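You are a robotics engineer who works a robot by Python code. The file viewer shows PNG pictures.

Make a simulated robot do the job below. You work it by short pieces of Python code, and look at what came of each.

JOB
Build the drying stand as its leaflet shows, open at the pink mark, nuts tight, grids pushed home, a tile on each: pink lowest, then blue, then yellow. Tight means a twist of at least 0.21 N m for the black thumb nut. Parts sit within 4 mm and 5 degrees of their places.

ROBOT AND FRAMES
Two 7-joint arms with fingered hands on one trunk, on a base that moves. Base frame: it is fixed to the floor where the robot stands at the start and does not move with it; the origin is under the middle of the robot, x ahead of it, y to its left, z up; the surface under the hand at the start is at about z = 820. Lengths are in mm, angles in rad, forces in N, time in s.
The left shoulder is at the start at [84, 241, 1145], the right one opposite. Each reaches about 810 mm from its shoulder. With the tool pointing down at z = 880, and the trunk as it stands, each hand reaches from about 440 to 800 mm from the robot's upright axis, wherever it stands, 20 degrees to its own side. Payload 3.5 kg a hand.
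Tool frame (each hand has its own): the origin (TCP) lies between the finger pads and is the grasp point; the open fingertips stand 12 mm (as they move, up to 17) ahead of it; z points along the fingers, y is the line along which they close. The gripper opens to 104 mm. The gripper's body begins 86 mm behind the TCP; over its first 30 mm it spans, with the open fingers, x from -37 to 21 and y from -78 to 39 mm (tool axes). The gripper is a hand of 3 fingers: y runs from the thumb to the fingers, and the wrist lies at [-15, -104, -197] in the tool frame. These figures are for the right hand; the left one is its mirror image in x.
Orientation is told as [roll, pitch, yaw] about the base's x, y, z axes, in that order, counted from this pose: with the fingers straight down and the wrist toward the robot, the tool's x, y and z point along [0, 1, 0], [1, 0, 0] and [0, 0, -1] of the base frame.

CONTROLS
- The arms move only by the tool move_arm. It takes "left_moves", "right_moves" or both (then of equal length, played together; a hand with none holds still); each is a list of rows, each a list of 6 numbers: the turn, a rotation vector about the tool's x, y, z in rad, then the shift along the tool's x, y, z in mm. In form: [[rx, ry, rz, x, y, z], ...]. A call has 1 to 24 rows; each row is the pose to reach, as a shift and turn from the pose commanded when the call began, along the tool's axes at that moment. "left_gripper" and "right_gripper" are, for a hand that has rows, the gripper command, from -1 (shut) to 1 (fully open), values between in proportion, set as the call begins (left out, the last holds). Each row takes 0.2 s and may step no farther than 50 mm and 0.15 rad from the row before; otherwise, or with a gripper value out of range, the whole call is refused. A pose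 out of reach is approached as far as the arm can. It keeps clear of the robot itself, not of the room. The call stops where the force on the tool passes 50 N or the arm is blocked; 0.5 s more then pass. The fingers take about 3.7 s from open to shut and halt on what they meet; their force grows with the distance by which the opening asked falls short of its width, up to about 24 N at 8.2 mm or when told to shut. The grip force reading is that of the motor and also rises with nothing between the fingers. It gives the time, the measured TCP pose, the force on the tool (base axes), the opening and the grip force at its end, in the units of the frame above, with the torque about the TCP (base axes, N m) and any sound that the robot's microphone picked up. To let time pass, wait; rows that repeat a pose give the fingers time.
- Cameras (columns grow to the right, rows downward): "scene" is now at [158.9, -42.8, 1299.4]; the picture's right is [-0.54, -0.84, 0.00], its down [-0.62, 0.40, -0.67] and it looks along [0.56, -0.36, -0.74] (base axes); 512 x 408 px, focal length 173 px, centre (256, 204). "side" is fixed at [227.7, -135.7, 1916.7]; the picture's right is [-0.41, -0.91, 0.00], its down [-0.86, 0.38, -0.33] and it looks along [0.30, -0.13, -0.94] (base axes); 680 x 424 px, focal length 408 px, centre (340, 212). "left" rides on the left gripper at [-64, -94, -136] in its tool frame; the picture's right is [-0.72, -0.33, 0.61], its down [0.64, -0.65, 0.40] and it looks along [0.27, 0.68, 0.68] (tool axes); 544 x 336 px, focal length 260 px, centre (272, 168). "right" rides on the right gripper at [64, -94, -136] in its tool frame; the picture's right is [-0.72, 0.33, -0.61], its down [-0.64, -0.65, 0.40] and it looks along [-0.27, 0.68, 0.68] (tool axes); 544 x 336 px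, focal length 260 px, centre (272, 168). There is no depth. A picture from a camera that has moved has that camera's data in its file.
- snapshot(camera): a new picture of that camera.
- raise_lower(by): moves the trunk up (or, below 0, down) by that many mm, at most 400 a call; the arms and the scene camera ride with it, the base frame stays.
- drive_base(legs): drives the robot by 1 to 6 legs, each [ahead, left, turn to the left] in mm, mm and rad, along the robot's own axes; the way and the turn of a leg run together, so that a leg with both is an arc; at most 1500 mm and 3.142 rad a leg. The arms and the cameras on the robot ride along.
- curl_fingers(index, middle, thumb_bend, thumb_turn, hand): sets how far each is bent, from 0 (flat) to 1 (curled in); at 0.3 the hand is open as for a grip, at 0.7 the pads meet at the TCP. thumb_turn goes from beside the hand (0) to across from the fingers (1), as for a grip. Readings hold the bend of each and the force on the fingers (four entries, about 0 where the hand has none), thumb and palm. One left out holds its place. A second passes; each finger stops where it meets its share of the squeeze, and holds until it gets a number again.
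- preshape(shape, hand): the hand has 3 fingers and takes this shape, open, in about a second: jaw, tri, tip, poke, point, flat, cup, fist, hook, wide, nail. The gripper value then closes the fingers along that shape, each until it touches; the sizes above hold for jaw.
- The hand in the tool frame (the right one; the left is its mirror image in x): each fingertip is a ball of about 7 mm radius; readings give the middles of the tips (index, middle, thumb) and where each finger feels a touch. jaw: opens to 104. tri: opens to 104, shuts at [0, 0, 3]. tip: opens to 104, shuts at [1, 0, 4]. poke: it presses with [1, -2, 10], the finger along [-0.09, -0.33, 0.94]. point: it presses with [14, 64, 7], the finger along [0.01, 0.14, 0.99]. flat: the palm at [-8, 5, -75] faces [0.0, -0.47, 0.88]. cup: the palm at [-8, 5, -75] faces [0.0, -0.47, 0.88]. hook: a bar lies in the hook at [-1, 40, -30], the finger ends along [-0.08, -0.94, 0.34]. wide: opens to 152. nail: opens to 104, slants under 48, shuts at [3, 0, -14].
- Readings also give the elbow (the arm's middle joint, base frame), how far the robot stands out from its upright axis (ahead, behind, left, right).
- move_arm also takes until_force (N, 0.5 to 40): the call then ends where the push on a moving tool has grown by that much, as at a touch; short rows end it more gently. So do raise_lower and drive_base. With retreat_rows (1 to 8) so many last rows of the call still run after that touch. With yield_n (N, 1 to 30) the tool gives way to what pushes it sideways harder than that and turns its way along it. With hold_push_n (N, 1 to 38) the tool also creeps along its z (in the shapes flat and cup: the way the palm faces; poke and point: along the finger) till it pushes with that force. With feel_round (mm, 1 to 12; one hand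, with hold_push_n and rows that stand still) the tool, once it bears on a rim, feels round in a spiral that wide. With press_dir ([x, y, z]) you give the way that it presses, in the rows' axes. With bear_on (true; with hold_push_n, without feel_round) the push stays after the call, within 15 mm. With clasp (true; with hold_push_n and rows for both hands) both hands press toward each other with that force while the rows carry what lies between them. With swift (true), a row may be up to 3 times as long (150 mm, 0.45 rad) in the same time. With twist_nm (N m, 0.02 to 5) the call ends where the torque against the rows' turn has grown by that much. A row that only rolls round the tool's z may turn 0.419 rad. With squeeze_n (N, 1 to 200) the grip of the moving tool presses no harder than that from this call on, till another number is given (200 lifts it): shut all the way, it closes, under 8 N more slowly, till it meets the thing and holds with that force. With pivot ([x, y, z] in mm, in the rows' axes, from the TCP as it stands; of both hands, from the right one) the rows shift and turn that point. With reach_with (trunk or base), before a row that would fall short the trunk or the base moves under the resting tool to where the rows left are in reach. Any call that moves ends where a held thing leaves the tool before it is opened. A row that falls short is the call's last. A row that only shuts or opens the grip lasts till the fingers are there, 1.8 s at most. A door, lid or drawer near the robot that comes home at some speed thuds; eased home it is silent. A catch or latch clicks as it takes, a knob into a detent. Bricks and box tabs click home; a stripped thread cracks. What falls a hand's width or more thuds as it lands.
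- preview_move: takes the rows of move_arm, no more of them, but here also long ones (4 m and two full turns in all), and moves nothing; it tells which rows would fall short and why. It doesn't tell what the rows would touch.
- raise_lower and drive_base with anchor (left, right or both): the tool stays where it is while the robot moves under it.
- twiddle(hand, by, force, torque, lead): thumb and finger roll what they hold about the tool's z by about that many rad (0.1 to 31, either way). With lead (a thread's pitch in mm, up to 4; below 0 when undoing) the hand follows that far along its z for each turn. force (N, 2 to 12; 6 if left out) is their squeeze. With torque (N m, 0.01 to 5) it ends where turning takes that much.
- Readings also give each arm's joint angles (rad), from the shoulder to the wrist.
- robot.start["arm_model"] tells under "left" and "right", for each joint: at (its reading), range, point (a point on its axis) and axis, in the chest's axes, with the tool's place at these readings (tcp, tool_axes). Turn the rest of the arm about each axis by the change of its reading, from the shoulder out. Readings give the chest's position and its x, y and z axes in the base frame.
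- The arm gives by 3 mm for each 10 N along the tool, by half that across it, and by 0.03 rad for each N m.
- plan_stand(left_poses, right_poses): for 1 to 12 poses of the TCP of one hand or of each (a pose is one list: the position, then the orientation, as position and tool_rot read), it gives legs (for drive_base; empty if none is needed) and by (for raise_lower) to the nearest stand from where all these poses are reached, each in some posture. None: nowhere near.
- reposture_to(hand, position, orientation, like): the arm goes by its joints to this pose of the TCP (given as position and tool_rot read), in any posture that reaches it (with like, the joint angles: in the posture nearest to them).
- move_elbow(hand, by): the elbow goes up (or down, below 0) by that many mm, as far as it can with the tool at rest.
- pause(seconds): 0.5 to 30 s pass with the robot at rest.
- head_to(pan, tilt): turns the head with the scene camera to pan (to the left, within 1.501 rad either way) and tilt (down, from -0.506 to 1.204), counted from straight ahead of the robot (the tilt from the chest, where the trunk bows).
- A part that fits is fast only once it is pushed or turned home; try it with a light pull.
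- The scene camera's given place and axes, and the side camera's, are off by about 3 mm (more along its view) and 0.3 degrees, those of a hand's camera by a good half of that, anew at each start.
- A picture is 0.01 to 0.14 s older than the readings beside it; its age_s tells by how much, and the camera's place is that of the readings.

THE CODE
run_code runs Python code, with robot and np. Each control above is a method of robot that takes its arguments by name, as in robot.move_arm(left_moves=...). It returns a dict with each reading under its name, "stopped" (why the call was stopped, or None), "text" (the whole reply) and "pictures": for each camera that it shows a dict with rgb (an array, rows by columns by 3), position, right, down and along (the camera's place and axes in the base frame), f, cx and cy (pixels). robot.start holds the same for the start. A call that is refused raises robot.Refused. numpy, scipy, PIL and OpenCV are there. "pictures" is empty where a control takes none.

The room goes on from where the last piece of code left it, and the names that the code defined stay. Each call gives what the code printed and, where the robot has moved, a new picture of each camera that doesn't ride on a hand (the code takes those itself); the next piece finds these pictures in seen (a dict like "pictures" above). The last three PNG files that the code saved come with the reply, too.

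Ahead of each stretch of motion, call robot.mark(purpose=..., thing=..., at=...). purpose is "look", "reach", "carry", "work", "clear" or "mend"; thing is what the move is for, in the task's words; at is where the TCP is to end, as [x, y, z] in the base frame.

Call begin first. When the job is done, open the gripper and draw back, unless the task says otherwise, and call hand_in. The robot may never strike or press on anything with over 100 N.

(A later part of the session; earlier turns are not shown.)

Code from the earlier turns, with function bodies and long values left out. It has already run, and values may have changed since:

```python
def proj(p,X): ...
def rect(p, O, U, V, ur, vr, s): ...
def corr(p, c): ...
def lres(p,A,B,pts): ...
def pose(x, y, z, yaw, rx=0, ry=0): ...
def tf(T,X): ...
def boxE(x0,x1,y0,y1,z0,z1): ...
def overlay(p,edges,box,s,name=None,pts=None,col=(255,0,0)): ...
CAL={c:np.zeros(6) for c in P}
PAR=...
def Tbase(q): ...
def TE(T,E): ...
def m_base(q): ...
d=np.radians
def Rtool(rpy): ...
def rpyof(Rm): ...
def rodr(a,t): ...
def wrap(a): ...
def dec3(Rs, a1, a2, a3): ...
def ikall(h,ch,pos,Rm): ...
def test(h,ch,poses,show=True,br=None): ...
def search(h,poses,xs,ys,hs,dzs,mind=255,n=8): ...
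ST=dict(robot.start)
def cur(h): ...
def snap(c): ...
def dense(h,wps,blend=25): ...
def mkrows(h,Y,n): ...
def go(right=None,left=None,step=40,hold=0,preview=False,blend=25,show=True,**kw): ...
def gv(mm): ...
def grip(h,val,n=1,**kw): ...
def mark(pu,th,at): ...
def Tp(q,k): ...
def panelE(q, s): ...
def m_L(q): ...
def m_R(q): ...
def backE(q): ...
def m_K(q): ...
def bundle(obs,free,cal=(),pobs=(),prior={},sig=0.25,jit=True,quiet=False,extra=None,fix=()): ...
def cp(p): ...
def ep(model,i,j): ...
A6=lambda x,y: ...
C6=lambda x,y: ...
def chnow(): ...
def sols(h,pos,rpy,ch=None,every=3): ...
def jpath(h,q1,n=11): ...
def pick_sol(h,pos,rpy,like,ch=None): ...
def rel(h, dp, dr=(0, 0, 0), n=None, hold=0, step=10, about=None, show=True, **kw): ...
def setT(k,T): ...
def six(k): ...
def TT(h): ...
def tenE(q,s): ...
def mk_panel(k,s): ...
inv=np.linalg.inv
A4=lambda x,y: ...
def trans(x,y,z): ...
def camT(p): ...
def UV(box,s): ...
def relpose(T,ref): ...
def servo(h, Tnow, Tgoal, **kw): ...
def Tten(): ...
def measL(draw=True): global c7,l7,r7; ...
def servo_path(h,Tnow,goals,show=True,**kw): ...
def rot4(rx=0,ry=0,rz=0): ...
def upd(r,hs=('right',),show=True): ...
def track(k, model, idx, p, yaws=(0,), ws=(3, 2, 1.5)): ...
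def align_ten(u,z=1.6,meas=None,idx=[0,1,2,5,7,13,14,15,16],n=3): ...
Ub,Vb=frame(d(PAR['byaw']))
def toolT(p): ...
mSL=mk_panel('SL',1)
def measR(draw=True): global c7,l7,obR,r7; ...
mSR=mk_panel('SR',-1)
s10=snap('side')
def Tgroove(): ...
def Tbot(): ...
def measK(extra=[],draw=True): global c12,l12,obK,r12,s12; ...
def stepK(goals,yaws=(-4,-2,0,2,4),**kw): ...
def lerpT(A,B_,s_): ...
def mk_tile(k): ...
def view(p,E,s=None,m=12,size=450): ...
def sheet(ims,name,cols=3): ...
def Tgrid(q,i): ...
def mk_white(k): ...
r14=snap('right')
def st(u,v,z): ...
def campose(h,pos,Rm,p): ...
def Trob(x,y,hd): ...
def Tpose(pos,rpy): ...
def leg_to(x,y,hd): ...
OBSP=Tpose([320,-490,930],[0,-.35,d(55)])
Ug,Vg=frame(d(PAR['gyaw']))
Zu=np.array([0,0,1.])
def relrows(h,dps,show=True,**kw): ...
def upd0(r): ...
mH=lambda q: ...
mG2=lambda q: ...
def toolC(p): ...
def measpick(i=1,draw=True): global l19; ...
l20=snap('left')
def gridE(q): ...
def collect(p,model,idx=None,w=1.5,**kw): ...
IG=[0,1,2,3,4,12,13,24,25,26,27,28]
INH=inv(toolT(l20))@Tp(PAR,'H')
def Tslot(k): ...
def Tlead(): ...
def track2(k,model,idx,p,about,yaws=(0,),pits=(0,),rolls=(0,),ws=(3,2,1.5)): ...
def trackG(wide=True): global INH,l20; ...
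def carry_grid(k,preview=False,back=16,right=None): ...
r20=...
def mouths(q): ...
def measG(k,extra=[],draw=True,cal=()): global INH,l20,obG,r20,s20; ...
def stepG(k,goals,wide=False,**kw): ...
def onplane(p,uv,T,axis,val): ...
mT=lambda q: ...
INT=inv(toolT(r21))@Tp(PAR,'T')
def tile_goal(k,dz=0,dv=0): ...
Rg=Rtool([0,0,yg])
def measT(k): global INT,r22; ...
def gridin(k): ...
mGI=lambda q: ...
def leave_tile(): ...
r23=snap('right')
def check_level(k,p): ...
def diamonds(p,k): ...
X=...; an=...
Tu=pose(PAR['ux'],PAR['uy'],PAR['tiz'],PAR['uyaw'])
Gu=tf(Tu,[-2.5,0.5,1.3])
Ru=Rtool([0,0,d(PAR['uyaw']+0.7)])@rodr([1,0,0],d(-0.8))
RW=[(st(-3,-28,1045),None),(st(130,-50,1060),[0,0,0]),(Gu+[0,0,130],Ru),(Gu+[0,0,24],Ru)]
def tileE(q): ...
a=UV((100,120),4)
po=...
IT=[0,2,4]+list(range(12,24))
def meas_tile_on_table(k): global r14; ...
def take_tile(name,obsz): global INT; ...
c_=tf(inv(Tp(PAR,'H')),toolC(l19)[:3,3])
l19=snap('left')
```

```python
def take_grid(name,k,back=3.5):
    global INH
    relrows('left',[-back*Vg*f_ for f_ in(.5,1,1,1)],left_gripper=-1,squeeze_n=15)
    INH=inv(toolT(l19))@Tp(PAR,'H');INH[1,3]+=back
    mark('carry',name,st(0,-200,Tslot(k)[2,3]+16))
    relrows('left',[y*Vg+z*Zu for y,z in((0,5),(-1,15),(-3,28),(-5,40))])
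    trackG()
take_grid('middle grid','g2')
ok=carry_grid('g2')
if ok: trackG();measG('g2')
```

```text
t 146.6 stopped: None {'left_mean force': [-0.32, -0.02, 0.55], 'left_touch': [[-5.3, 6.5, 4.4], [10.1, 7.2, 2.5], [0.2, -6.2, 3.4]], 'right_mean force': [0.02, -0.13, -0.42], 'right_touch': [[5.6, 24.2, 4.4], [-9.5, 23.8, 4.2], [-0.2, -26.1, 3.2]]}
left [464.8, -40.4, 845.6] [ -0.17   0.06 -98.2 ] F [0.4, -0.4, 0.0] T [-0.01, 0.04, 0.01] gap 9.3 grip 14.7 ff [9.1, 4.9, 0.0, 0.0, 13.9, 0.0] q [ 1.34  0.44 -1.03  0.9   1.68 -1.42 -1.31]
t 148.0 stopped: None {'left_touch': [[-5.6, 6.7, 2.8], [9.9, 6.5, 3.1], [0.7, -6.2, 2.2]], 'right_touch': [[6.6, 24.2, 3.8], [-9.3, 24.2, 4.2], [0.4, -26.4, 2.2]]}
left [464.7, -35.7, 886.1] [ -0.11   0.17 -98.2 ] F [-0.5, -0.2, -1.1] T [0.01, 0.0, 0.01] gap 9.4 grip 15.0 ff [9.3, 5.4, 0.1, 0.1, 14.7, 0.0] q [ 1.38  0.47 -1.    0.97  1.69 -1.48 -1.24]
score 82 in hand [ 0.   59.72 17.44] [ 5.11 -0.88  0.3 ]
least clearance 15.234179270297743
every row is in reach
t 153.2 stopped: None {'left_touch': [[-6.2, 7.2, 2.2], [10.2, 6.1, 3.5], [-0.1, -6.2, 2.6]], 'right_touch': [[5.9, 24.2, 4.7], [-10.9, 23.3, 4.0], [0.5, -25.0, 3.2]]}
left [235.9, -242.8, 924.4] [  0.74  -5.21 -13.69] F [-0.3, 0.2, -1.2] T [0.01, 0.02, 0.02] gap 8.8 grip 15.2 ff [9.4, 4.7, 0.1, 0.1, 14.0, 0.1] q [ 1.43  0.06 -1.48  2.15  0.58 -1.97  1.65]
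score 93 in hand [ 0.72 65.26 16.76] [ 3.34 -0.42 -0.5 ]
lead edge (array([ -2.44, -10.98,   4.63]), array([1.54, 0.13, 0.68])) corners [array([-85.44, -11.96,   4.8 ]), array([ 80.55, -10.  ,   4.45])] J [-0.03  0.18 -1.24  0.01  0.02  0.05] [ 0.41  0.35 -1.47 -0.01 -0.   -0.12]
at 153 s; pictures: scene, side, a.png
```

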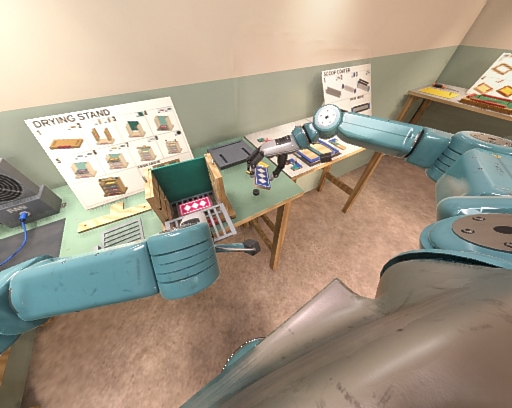

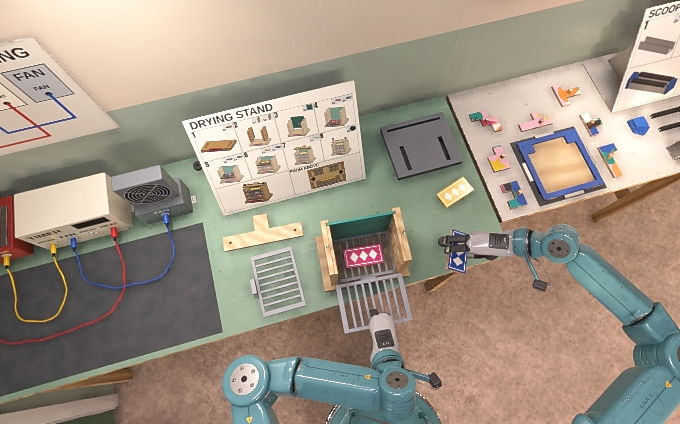

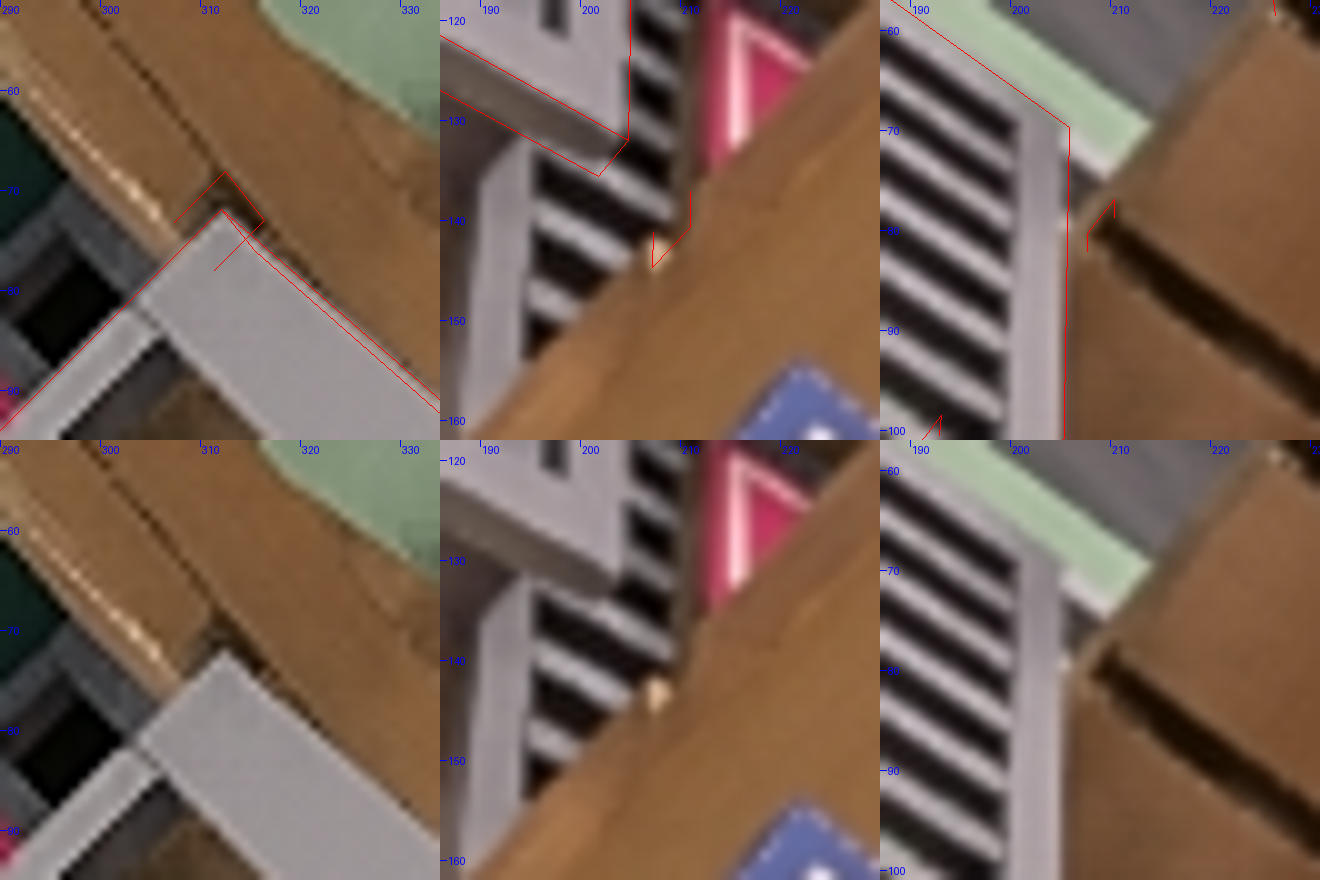

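```python
def measG(k,extra=[],draw=True,cal=()):
    global l20,r20,s20,obG,INH
    l20=snap('left');r20=snap('right');s20=snap('side')
    for w in(2.5,1.5,1.0):
        v=min(w,2)
        obG=[collect(l20,mH,IG,w=v),collect(r20,mH,[1,5,2,3,0,24],w=min(w,1.8)),collect(s20,mH,[0,1,3],w=v),
          collect(l20,mSR,[4],w=w),collect(l20,mSL,[1,2,0,13],w=v),collect(l20,m_base,[1],w=v),
          collect(r20,mSL,[4,1,13,14,15,16],w=v),collect(r20,mSR,[0,4,5],w=v),collect(r20,m_base,[0,1],w=v),collect(s20,mSL,[0,1,2,3],w=v),collect(s20,mSR,[0,2,3],w=v)]
        bundle(obG,six('H')+extra,quiet=True,prior={e:(PAR[e],0.5) for e in extra})
    Ts=Tslot(k);INH=inv(toolT(l20))@camT(corr(l20,CAL['left']))@inv(camT(cp(l20)))@Tp(PAR,'H')
    print('lead edge',relpose(Tlead(),Ts),'corners',[tf(inv(Ts)@Tlead(),[s_*83,0,0]) for s_ in(-1,1)],'J',l20['J'],r20['J'])
    E=mH(PAR);print('res',[(o[0]['cam'],[(i,round(float(np.median(lres(cp(o[0]),*E[i],e))),1)) for i,e in o[2]]) for o in obG[:3]])
    if draw:
        E=[mH(PAR)[i] for i in (1,2,3,5,10,11)]+mouths(PAR)
        ims=[]
        for p,u in((l20,80),(r20,80),(r20,-80)):
            c=proj(cp(p),tf(Ts,[u,0,0])).astype(int);box=(int(c[0]-22),int(c[1]-22),int(c[0]+22),int(c[1]+22))
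            ims+=[np.array(overlay(cp(p),E,box,8)),np.array(overlay(cp(p),[],box,8))]
        sheet(ims[::2]+ims[1::2],'a.png')
measG('g2')
overlay(cp(r20),[mH(PAR)[i] for i in (0,1,2,3,5,24)],(50,10,230,150),7,'b.png')
```

```text
lead edge (array([ -2.51, -11.54,   4.97]), array([1.68, 0.28, 0.76])) corners [array([-85.5 , -12.65,   5.35]), array([ 80.48, -10.43,   4.59])] J [ 0.03  0.37 -1.74 -0.01  0.03  0.04] [ 0.26  0.27 -1.06  0.01  0.01 -0.12]
res [('left', [(0, 0.4), (1, -0.0), (2, 0.0), (3, -0.2), (4, -0.1), (12, -0.6), (13, 0.0), (24, 0.0), (25, 0.0), (26, -0.0), (27, 0.0), (28, -0.0)]), ('right', [(1, 0.2), (5, -0.2), (2, 0.0), (3, 0.1), (0, 0.2), (24, -0.1)]), ('side', [(0, -0.5), (1, -0.1), (3, -0.0)])]
at 153 s; pictures: a.png, b.png
```

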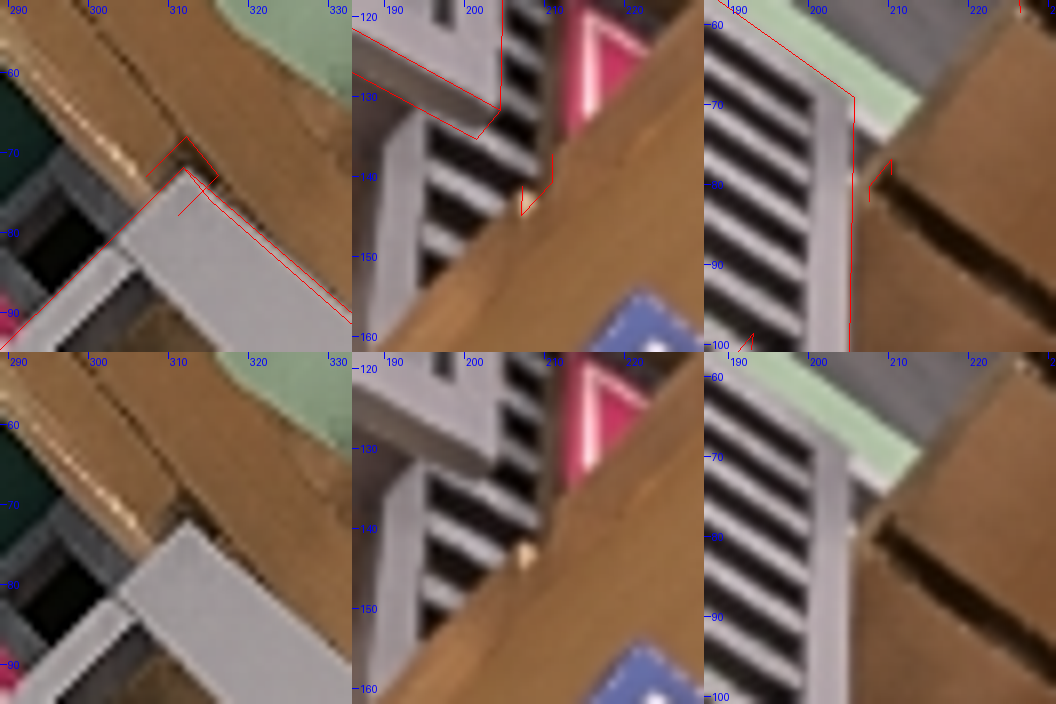

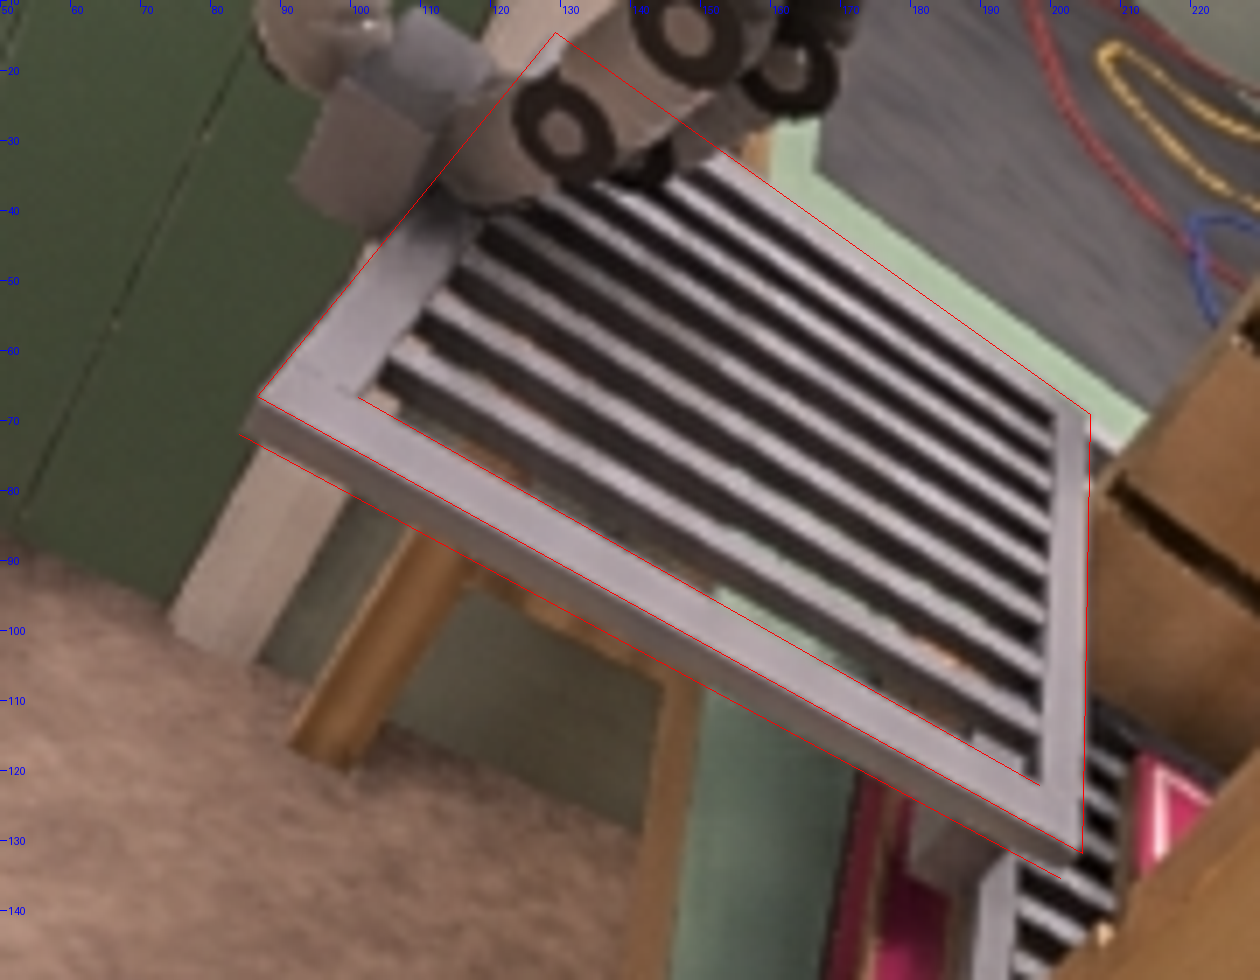

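```python
def enter_grid(k,name):
    g0=inv(Tslot(k))@Tlead();g1=trans(0,-3,0)
    stepG(k,[lerpT(g0,g1,s_) for s_ in(.4,.8,1)])
    p_,r_=relpose(Tlead(),Tslot(k))
    if abs(p_[0])<2 and abs(p_[2])<1.5 and abs(r_[1])<.7 and p_[1]<-1:
        mark('work',name,st(0,-69,ST['left_position'][2]))
        return stepG(k,[trans(0,v,0.1)@rot4(rx=0.2) for v in(-1.5,0,2,5,9,13)],until_force=2)
r=enter_grid('g2','middle grid')
```

```text
t 154.3 stopped: None {'left_touch': [[-6.7, 7.6, 3.8], [10.3, 6.1, 2.8], [-1.2, -6.3, 3.1]], 'right_touch': [[6.1, 24.0, 3.5], [-9.4, 25.2, 4.6], [0.0, -26.1, 2.4]]}
left [244.5, -246.3, 923.1] [  0.29  -3.5  -14.44] F [-0.9, 0.2, -1.0] T [-0.02, 0.01, 0.03] gap 8.8 grip 14.8 ff [9.4, 4.6, 0.0, 0.0, 14.0, 0.1] q [ 1.51  0.09 -1.52  2.11  0.68 -1.87  1.69]
score 94 in hand [ 0.71 65.33 17.01] [ 3.47 -0.49 -0.51]
lead edge (array([ 0.6 , -2.84, -0.26]), array([-0.06, -0.18,  0.04])) corners [array([-82.4 ,  -2.89,  -0.51]), array([83.6 , -2.78, -0.01])] J [-0.11 -0.02 -1.01 -0.04  0.06  0.06] [ 0.17  0.4  -1.44  0.01  0.02 -0.15]
res [('left', [(0, 0.5), (1, -0.0), (2, -0.1), (3, -0.3), (4, -0.1), (12, -0.4), (13, 0.1), (24, 0.0), (25, 0.0), (26, -0.1), (27, -0.1), (28, -0.1)]), ('right', [(1, 0.2), (5, -0.3), (2, -0.2), (3, 0.1), (0, 0.1), (24, -0.1)]), ('side', [(0, -0.3), (1, 0.0), (3, -0.1)])]
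t 155.8 stopped: None {'left_touch': [[-5.8, 7.2, 2.3], [9.9, 7.8, 3.1], [-1.4, -6.3, 3.2]], 'right_touch': [[5.5, 24.1, 4.1], [-10.9, 23.9, 3.7], [-0.1, -26.6, 3.1]]}
left [259.6, -249.8, 923.5] [  0.74  -3.5  -14.38] F [0.2, 0.3, -1.5] T [0.0, 0.05, -0.01] gap 8.9 grip 15.0 ff [9.0, 5.2, 0.1, 0.1, 14.3, 0.0] q [ 1.62  0.1  -1.6   2.06  0.75 -1.76  1.74]
score 97 in hand [ 0.96 65.33 15.77] [ 2.07 -0.38 -0.65]
lead edge (array([-0.95, 12.24,  0.17]), array([0.36, 0.51, 0.24])) corners [array([-83.95,  11.89,   0.9 ]), array([82.05, 12.59, -0.56])] J [-0.07 -0.02 -1.3  -0.04  0.02  0.04] [ 0.21  0.3  -1.53  0.01  0.02 -0.13]
res [('left', [(0, 0.5), (1, 0.0), (2, 0.2), (3, -0.6), (4, -0.1), (12, -0.8), (13, 0.1), (24, -0.1), (25, 0.1), (26, -0.1), (27, -0.0), (28, 0.0)]), ('right', [(1, 0.1), (5, -0.2), (2, -0.2), (3, 0.1), (0, -0.0), (24, -0.1)]), ('side', [(0, -0.3), (1, -0.0), (3, -0.1)])]
at 156 s; pictures: scene, side, a.png
```

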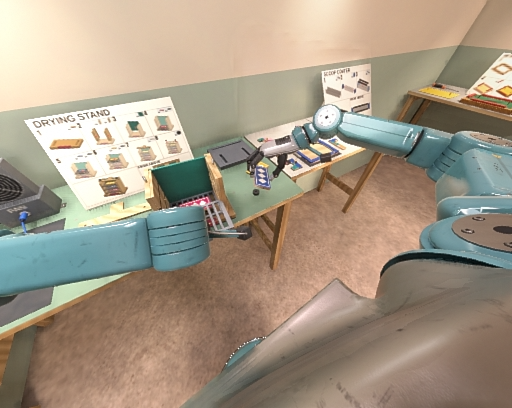

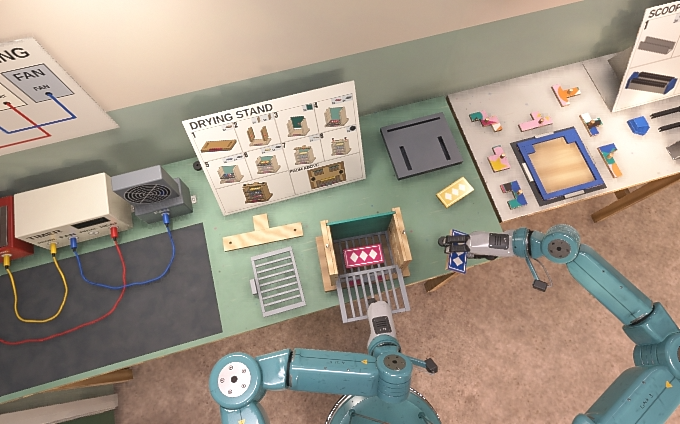

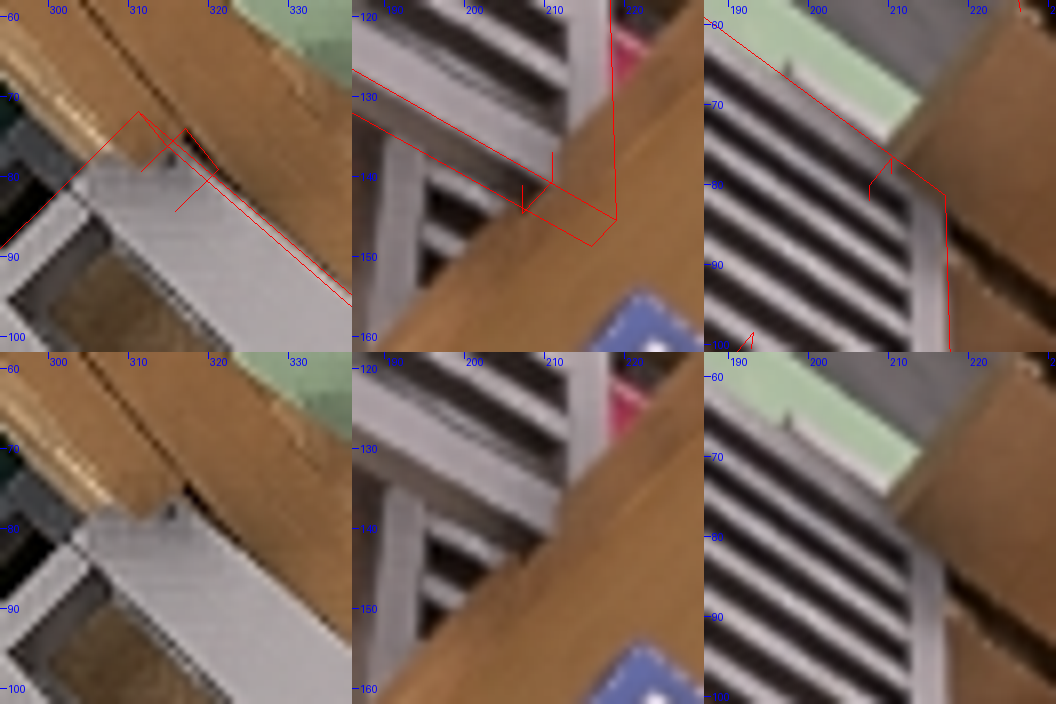

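```python
def push_home(k):
    vs=list(np.linspace(13,108,10)[1:])+[112,115,118,121]
    p0=np.array(ST['left_position'])
    r=servo_path('left',Tlead(),[Tslot(k)@trans(0,v,0) for v in vs],until_force=4)
    print('travel',(np.array(ST['left_position'])-p0)@Vb)
    l=snap('left');gridin(k);mm=lambda q: TE(Tp(q,'GI'),gridE(q))
    for w in(3,2,1.5): bundle([collect(l,mm,[0,4,2,12,13,24,25,26,27,28],w=w),collect(l,mSR,[4,5],w=w+1),collect(l,m_base,[0,1],w=w),collect(l,mSL,[4,5],w=w)],['GIx','GIy','GIyaw'],quiet=True)
    print('grid',relpose(Tp(PAR,'GI'),Tbase(PAR)),l['J'])
    overlay(cp(l),mm(PAR)[:4]+m_base(PAR)[:2],(0,0,544,336),2.2,'a.png')
push_home('g2')
```

```text
t 161.2 stopped: stopped in row 13 (left hand): the force on the tool changed by as much as was asked; the commanded pose now lies on the row's line, as far along as the tool got {'left_touch': [[-7.2, 7.1, 3.0], [10.7, 5.9, 2.5], [-0.7, -6.5, 3.2]], 'right_touch': [[6.4, 24.2, 3.7], [-11.0, 23.5, 2.8], [-0.2, -26.3, 3.4]]}
left [361.3, -275.8, 923.3] [  0.29  -3.32 -14.9 ] F [-0.9, 0.1, -0.9] T [0.0, 0.09, 0.01] gap 8.4 grip 15.0 ff [9.3, 4.7, 0.0, 0.0, 15.3, 0.1] q [ 1.64  0.09 -1.56  1.68  0.76 -1.49  1.45]
travel 104.9622962506087
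grid (array([ 0.21, -5.29, 69.26]), array([0.  , 0.  , 0.15])) [-1.06  0.   -1.    0.01 -0.02 -0.08]
at 161 s; pictures: scene, side, a.png
```

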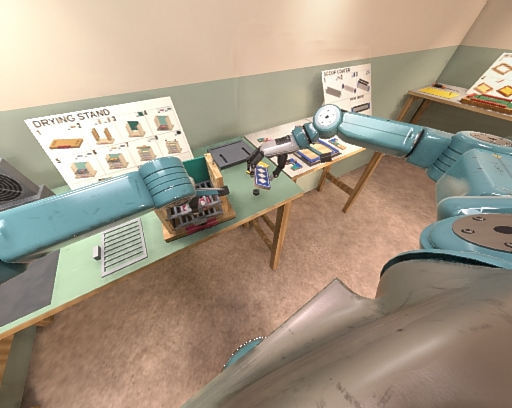

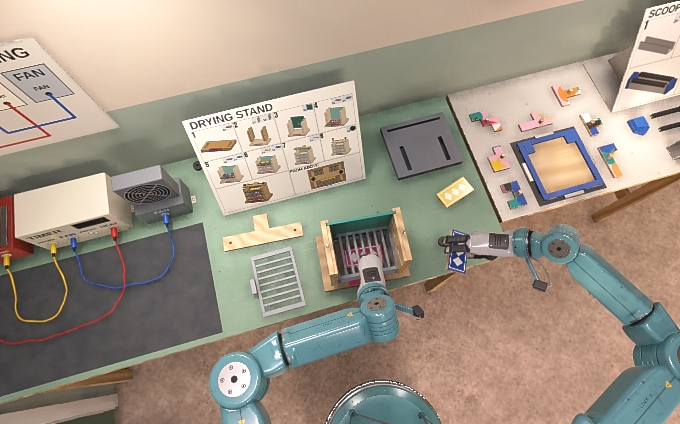

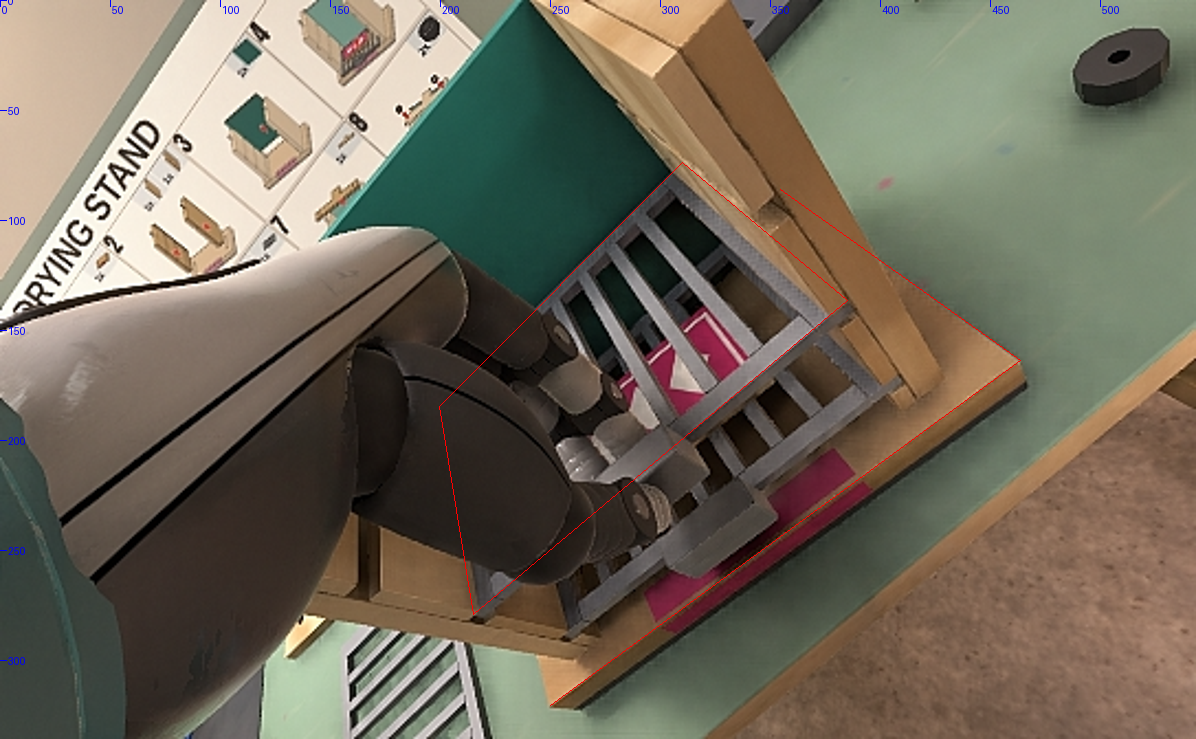

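```python
def swap(k,gname,tname,LWend,preview=False):
    p0,Rc=cur('left');z=p0[2]+40
    LW=[(p0+[0,0,40],None),(st(-15,-150,z),None),(st(-150,-165,(z+915)/2),[0,0,d(-65)])]+LWend
    Tg=tile_goal(k,14,-3)@rot4(rx=5.5)@inv(INT);q0,_=cur('right')
    RW=[([q0[0]+10,q0[1]-10,1050],[0,-.15,d(35)]),(st(120,-60,1060),Tg[:3,:3]),(st(-3,-22,1060),None),(Tg[:3,3],None)]
    YL,YR=dense('left',LW,15),dense('right',RW,15)
    for s_ in np.linspace(0,1,6):
        a_,b_=YL[int(s_*(len(YL)-1))],YR[int(s_*(len(YR)-1))];print(round(s_,1),tf(inv(Tbase(PAR)),a_[:3]).round(),tf(inv(Tbase(PAR)),b_[:3]).round())
    pv=robot.preview_move(left_moves=mkrows('left',YL,24),right_moves=mkrows('right',YR,24))['text'];print(pv.split('\n')[:2])
    if preview or not pv.startswith('every'): return
    mark('clear',gname,st(-15,-150,z));grip('left',gv(22))
    mark('carry',tname,(tile_goal(k)@inv(INT))[:3,3])
    go(left=LW,right=RW,blend=15,step=28);return True
def measT(k):
    global r22
    r22=snap('right');setT('T',toolT(r22)@INT)
    for w in(3,2,1.5):
        bundle([collect(r22,mT,IT,w=w),collect(r22,mSL,[0,2,4,5,1],w=w+1),collect(r22,mSR,[13],w=w),collect(r22,mGI,[0,2,12,13,15,24,25,26,27,28],w=min(w,2.5)),collect(r22,m_base,[0,3],w=w)],six('T'),quiet=True,prior={kk:(PAR[kk],.7) for kk in six('T')[2:]})
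    print('tile vs goal',relpose(Tp(PAR,'T'),tile_goal(k)),r22['J'])
    overlay(cp(r22),mT(PAR)[:4]+TE(tile_goal(k),tileE(PAR))[4:8]+mGI(PAR)[:4],(0,0,544,336),2.2,'a.png')
P1=tf(Tgrid(PAR,2),[1.5,-63,32])
if swap('g2','middle grid','blue tile',[(st(-270,-110,900),Rg),(P1+[0,0,18],Rg),(P1,Rg)]): measT('g2')
```

```text
0.0 [  1. -70.  82.] [219. -60. 118.]
0.2 [ -24. -151.  120.] [224. -49. 207.]
0.4 [ -90. -158.  109.] [176. -54. 213.]
0.6 [-159. -161.   95.] [126. -59. 218.]
0.8 [-247. -120.   66.] [  7. -25. 218.]
1.0 [-297.  -29.   16.] [-3. -9. 96.]
['every row is in reach', 'left fingertips at the last pose, as now bent (base frame): [[464.0, -5.0, 853.0], [480.0, -8.0, 854.0], [472.0, 17.0, 854.0]]']
t 162.4 stopped: None {'left_mean force': [-0.43, 0.09, -0.18], 'right_mean force': [0.08, -0.16, -0.21], 'right_touch': [[6.0, 24.4, 3.9], [-11.4, 24.1, 3.3], [0.4, -25.8, 3.0]]}
left [361.7, -275.7, 923.6] [  0.11  -3.38 -15.01] F [0.1, -0.1, -0.1] T [0.01, 0.01, 0.02] gap 23.4 grip 0.1 ff [0.1, 0.0, 0.0, 0.0, 0.0, 0.0] q [ 1.64  0.09 -1.56  1.68  0.76 -1.49  1.45]
t 167.7 stopped: None {'right_touch': [[5.7, 24.1, 4.2], [-10.5, 24.6, 3.3], [-0.3, -25.9, 3.3]]}
right [421.5, -287.0, 937.5] [ -1.15  -5.04 -13.75] F [0.7, -0.3, 0.1] T [-0.02, 0.0, 0.01] gap 44.4 grip 9.8 ff [5.7, 4.2, 0.0, 0.0, 10.0, 0.0] q [ 1.55  0.41 -1.4   1.77  0.68 -1.61  1.4 ]
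left [470.8, 5.9, 857.2] [  0.06   0.06 -97.92] F [-0.2, -0.3, -0.3] T [0.01, -0.01, 0.03] gap 23.0 grip 0.0 ff [0.1, 0.0, 0.0, 0.0, 0.0, 0.0] q [ 1.49  0.56 -1.37  0.87  2.01 -1.34 -1.41]
tile vs goal (array([ 0.62, -2.63, 16.13]), array([ 4.76, -0.17,  0.54])) [ 1.09 -0.39 -1.74 -0.03 -0.18  0.1 ]
at 168 s; pictures: scene, side, a.png
```

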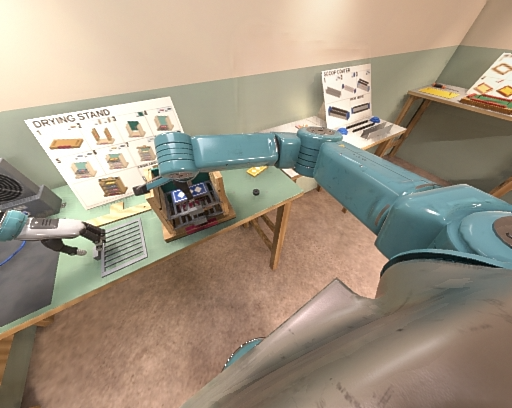

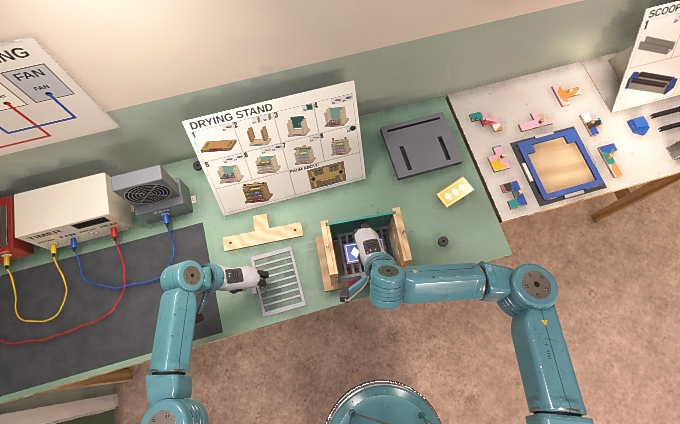

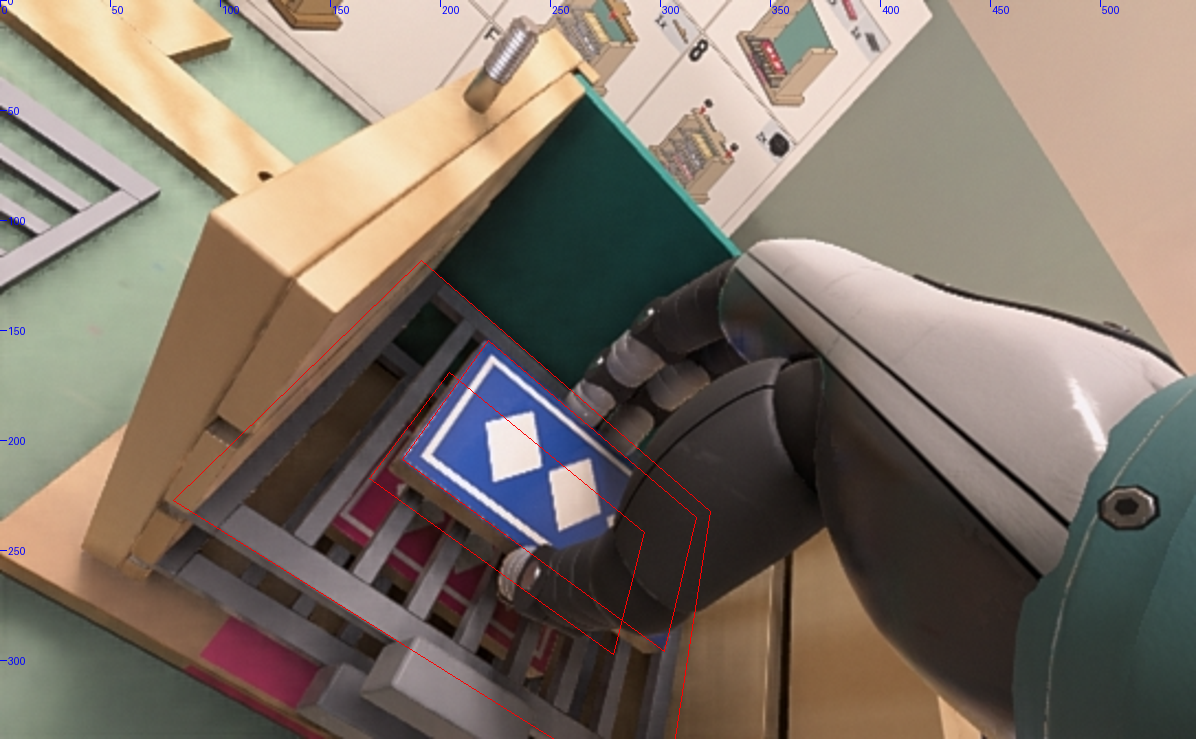

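```python
import inspect
measT('g2')
G_=tile_goal('g2')
mark('carry','blue tile',(G_@inv(INT))[:3,3])
r=servo_path('right',Tp(PAR,'T'),[G_@trans(0,v,z)@rot4(rx=5.5) for v,z in((-2,12),(-1.3,8),(-.8,5),(-.8,3),(-.8,1),(-.8,-1))],until_force=2.5)
measT('g2')
print(r['text'][:1500])
```

```text
tile vs goal (array([ 0.63, -2.63, 15.98]), array([ 4.77, -0.31,  0.57])) [ 0.61 -0.15 -1.57  0.02 -0.08 -0.  ]
t 169.5 stopped: stopped in row 6 (right hand): the force on the tool changed by as much as was asked; the commanded pose now lies on the row's line, as far along as the tool got {'right_touch': [[6.0, 24.0, 3.8], [-11.0, 24.3, 4.0], [-1.2, -27.0, 3.3]]}
right [424.3, -287.7, 925.1] [ -0.92  -5.67 -14.32] F [0.6, -0.3, 0.5] T [0.0, 0.03, 0.0] gap 44.7 grip 9.4 ff [6.0, 3.7, 0.0, 0.1, 10.6, 0.0] q [ 1.52  0.41 -1.41  1.76  0.64 -1.59  1.42]
tile vs goal (array([-0.61, -1.08,  3.16]), array([ 6.14,  0.07, -0.35])) [-0.97  0.32 -0.8   0.24  0.24 -0.05]
time: 169.5
left_position: [470.6, 5.7, 857.1]
left_tool_rot: [0.001, 0.003, -1.709]
left_contact_force: [-0.2, 0.2, 0.3]
left_torque: [-0.01, -0.01, 0.05]
left_finger_gap: 23.0
left_grasp_force: 0.1
left_shape: jaw
left_bend: [0.62, 0.62, 0.61, 1.0]
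left_finger forces: [0.0, 0.1, 0.1, 0.1, 0.1, 0.1]
left_fingertips: [[-5.3, 18.8, 4.7], [10.9, 17.6, 3.4], [0.6, -18.5, 2.5]]
left_joint angles: [1.494, 0.56, -1.374, 0.878, 2.005, -1.337, -1.41]
left_elbow: [234.3, 191.3, 1087.2]
right_position: [424.3, -287.7, 925.1]
right_tool_rot: [-0.016, -0.099, -0.25]
right_contact_force: [0.6, -0.3, 0.5]
right_torque: [0.0, 0.03, 0.0]
right_finger_gap: 44.7
right_grasp_force: 9.4
right_shape: jaw
right_bend: [0.53, 0.53, 0.54, 1.0]
right_finger forces: [6.0, 3.7, 0.0, 0.1, 10.6, 0.0]
right_fingertips: [[5.3, 29.6, 2.8], [-11.2, 28.4, 4.0], [-0.9, -31.2, 1.9]]
right_touch: [[6.0, 24.0, 3.8], [-11.0, 24.3, 4.0], [-1.2, -27.0, 3.3]]
right_joint angles: [1.52, 0.41, -1.412, 1.761, 0.637, -1.593, 1.422]
right_elbow: [182.3, -519.7, 1087.3]
right joints allow a turn about the tool's z of: [1.92, -2.618]
trunk travel left (down, up): [-246.0, 509.0]
robot x, y, heading: [-148.0, -146.5, -0.1]
stands out: [661.0, 240.0, 441.0, 395.0]
chest position: [-85.3, -156.6, 1151.6]
chest axes: [[0.9796, -0.0983, -0.1752], [0.0999, 0.995, 0.0], [0.1743, -0.0175, 0.9845]]
head pan, tilt: [-0.574, 0.84]
stopped in row 6 (right hand): the force on the tool changed by as much as was asked; the commanded pose n
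at 169 s; pictures: scene, side, a.png
```

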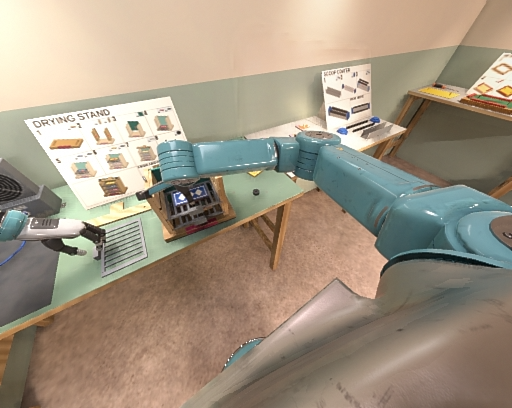

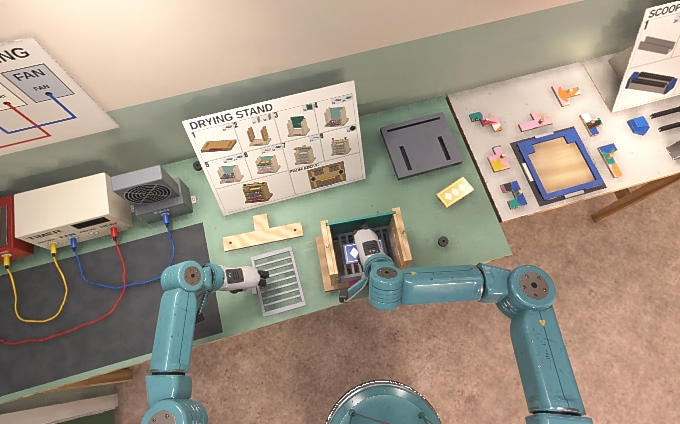

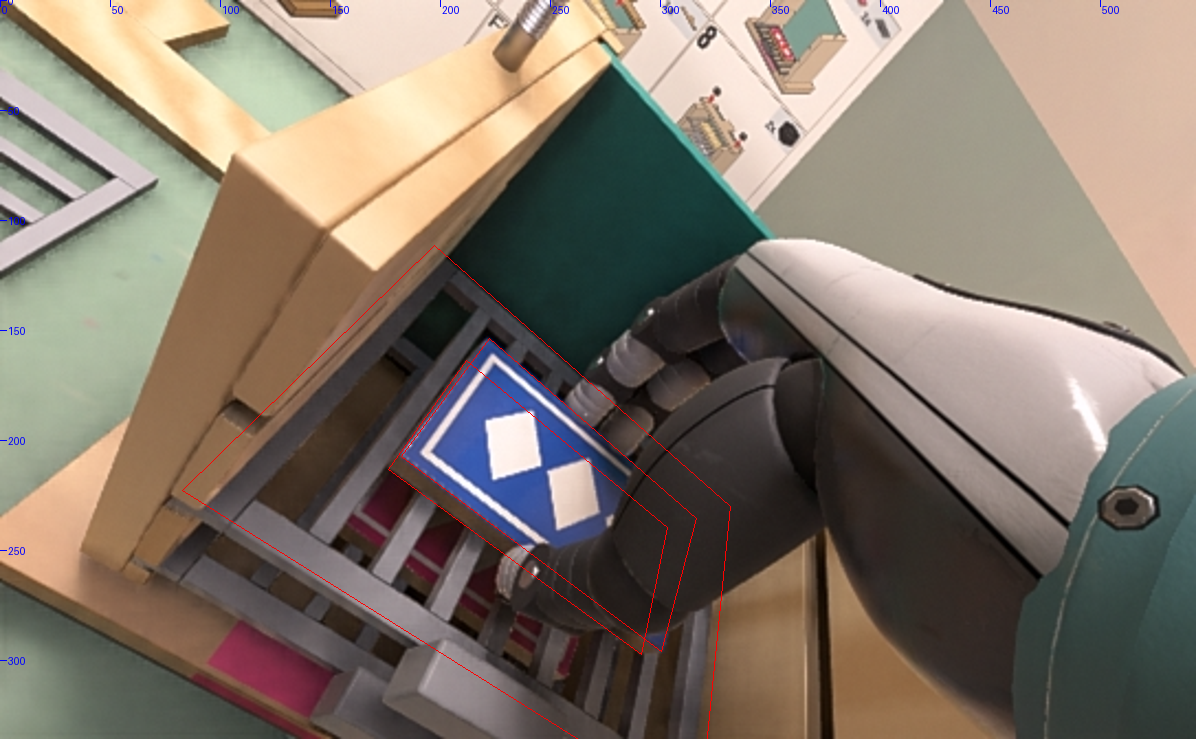

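```python
mark('clear','blue tile',st(-3,-28,1045))
r=relrows('right',[[0,0,.6],[0,0,1.2],[0,0,1.2]],right_gripper=gv(52))
print(ST['right_finger_gap'],ST['right_grasp_force'])
if ST['right_finger_gap']>49.5:
    leave_tile()
    p=snap('right');check_level('g2',p)
    overlay(cp(p),mT(PAR)[:4]+mGI(PAR)[:4],(0,0,544,336),2.2,'a.png')
```

```text
t 171.0 stopped: None {'right_touch': [None, [-11.4, 63.3, -33.3], None]}
right [423.5, -286.8, 925.6] [ -0.92  -5.79 -14.32] F [-3.2, 1.0, -1.3] T [-0.05, -0.09, 0.01] gap 52.5 grip 0.2 ff [0.1, 3.4, 0.0, 0.1, 0.1, 0.0] q [ 1.52  0.41 -1.41  1.77  0.64 -1.6   1.42]
52.5 0.2
t 172.4 stopped: None {}
right [410.5, -284.9, 969.0] [ -0.63 -10.03 -14.32] F [0.1, -0.3, 0.2] T [0.04, -0.02, -0.01] gap 52.6 grip 0.1 ff [0.0, 0.1, 0.1, 0.0, 0.0, 0.1] q [ 1.57  0.42 -1.37  1.88  0.62 -1.7   1.45]
grid (array([ 0.16, -6.4 , 69.26]), array([0.  , 0.  , 0.15])) tile (array([-1.15, -7.19, 78.84]), array([ 0.  ,  0.  , -1.34])) [-0.48  0.35 -1.34  0.13  0.28 -0.06]
at 172 s; pictures: scene, side, a.png
```

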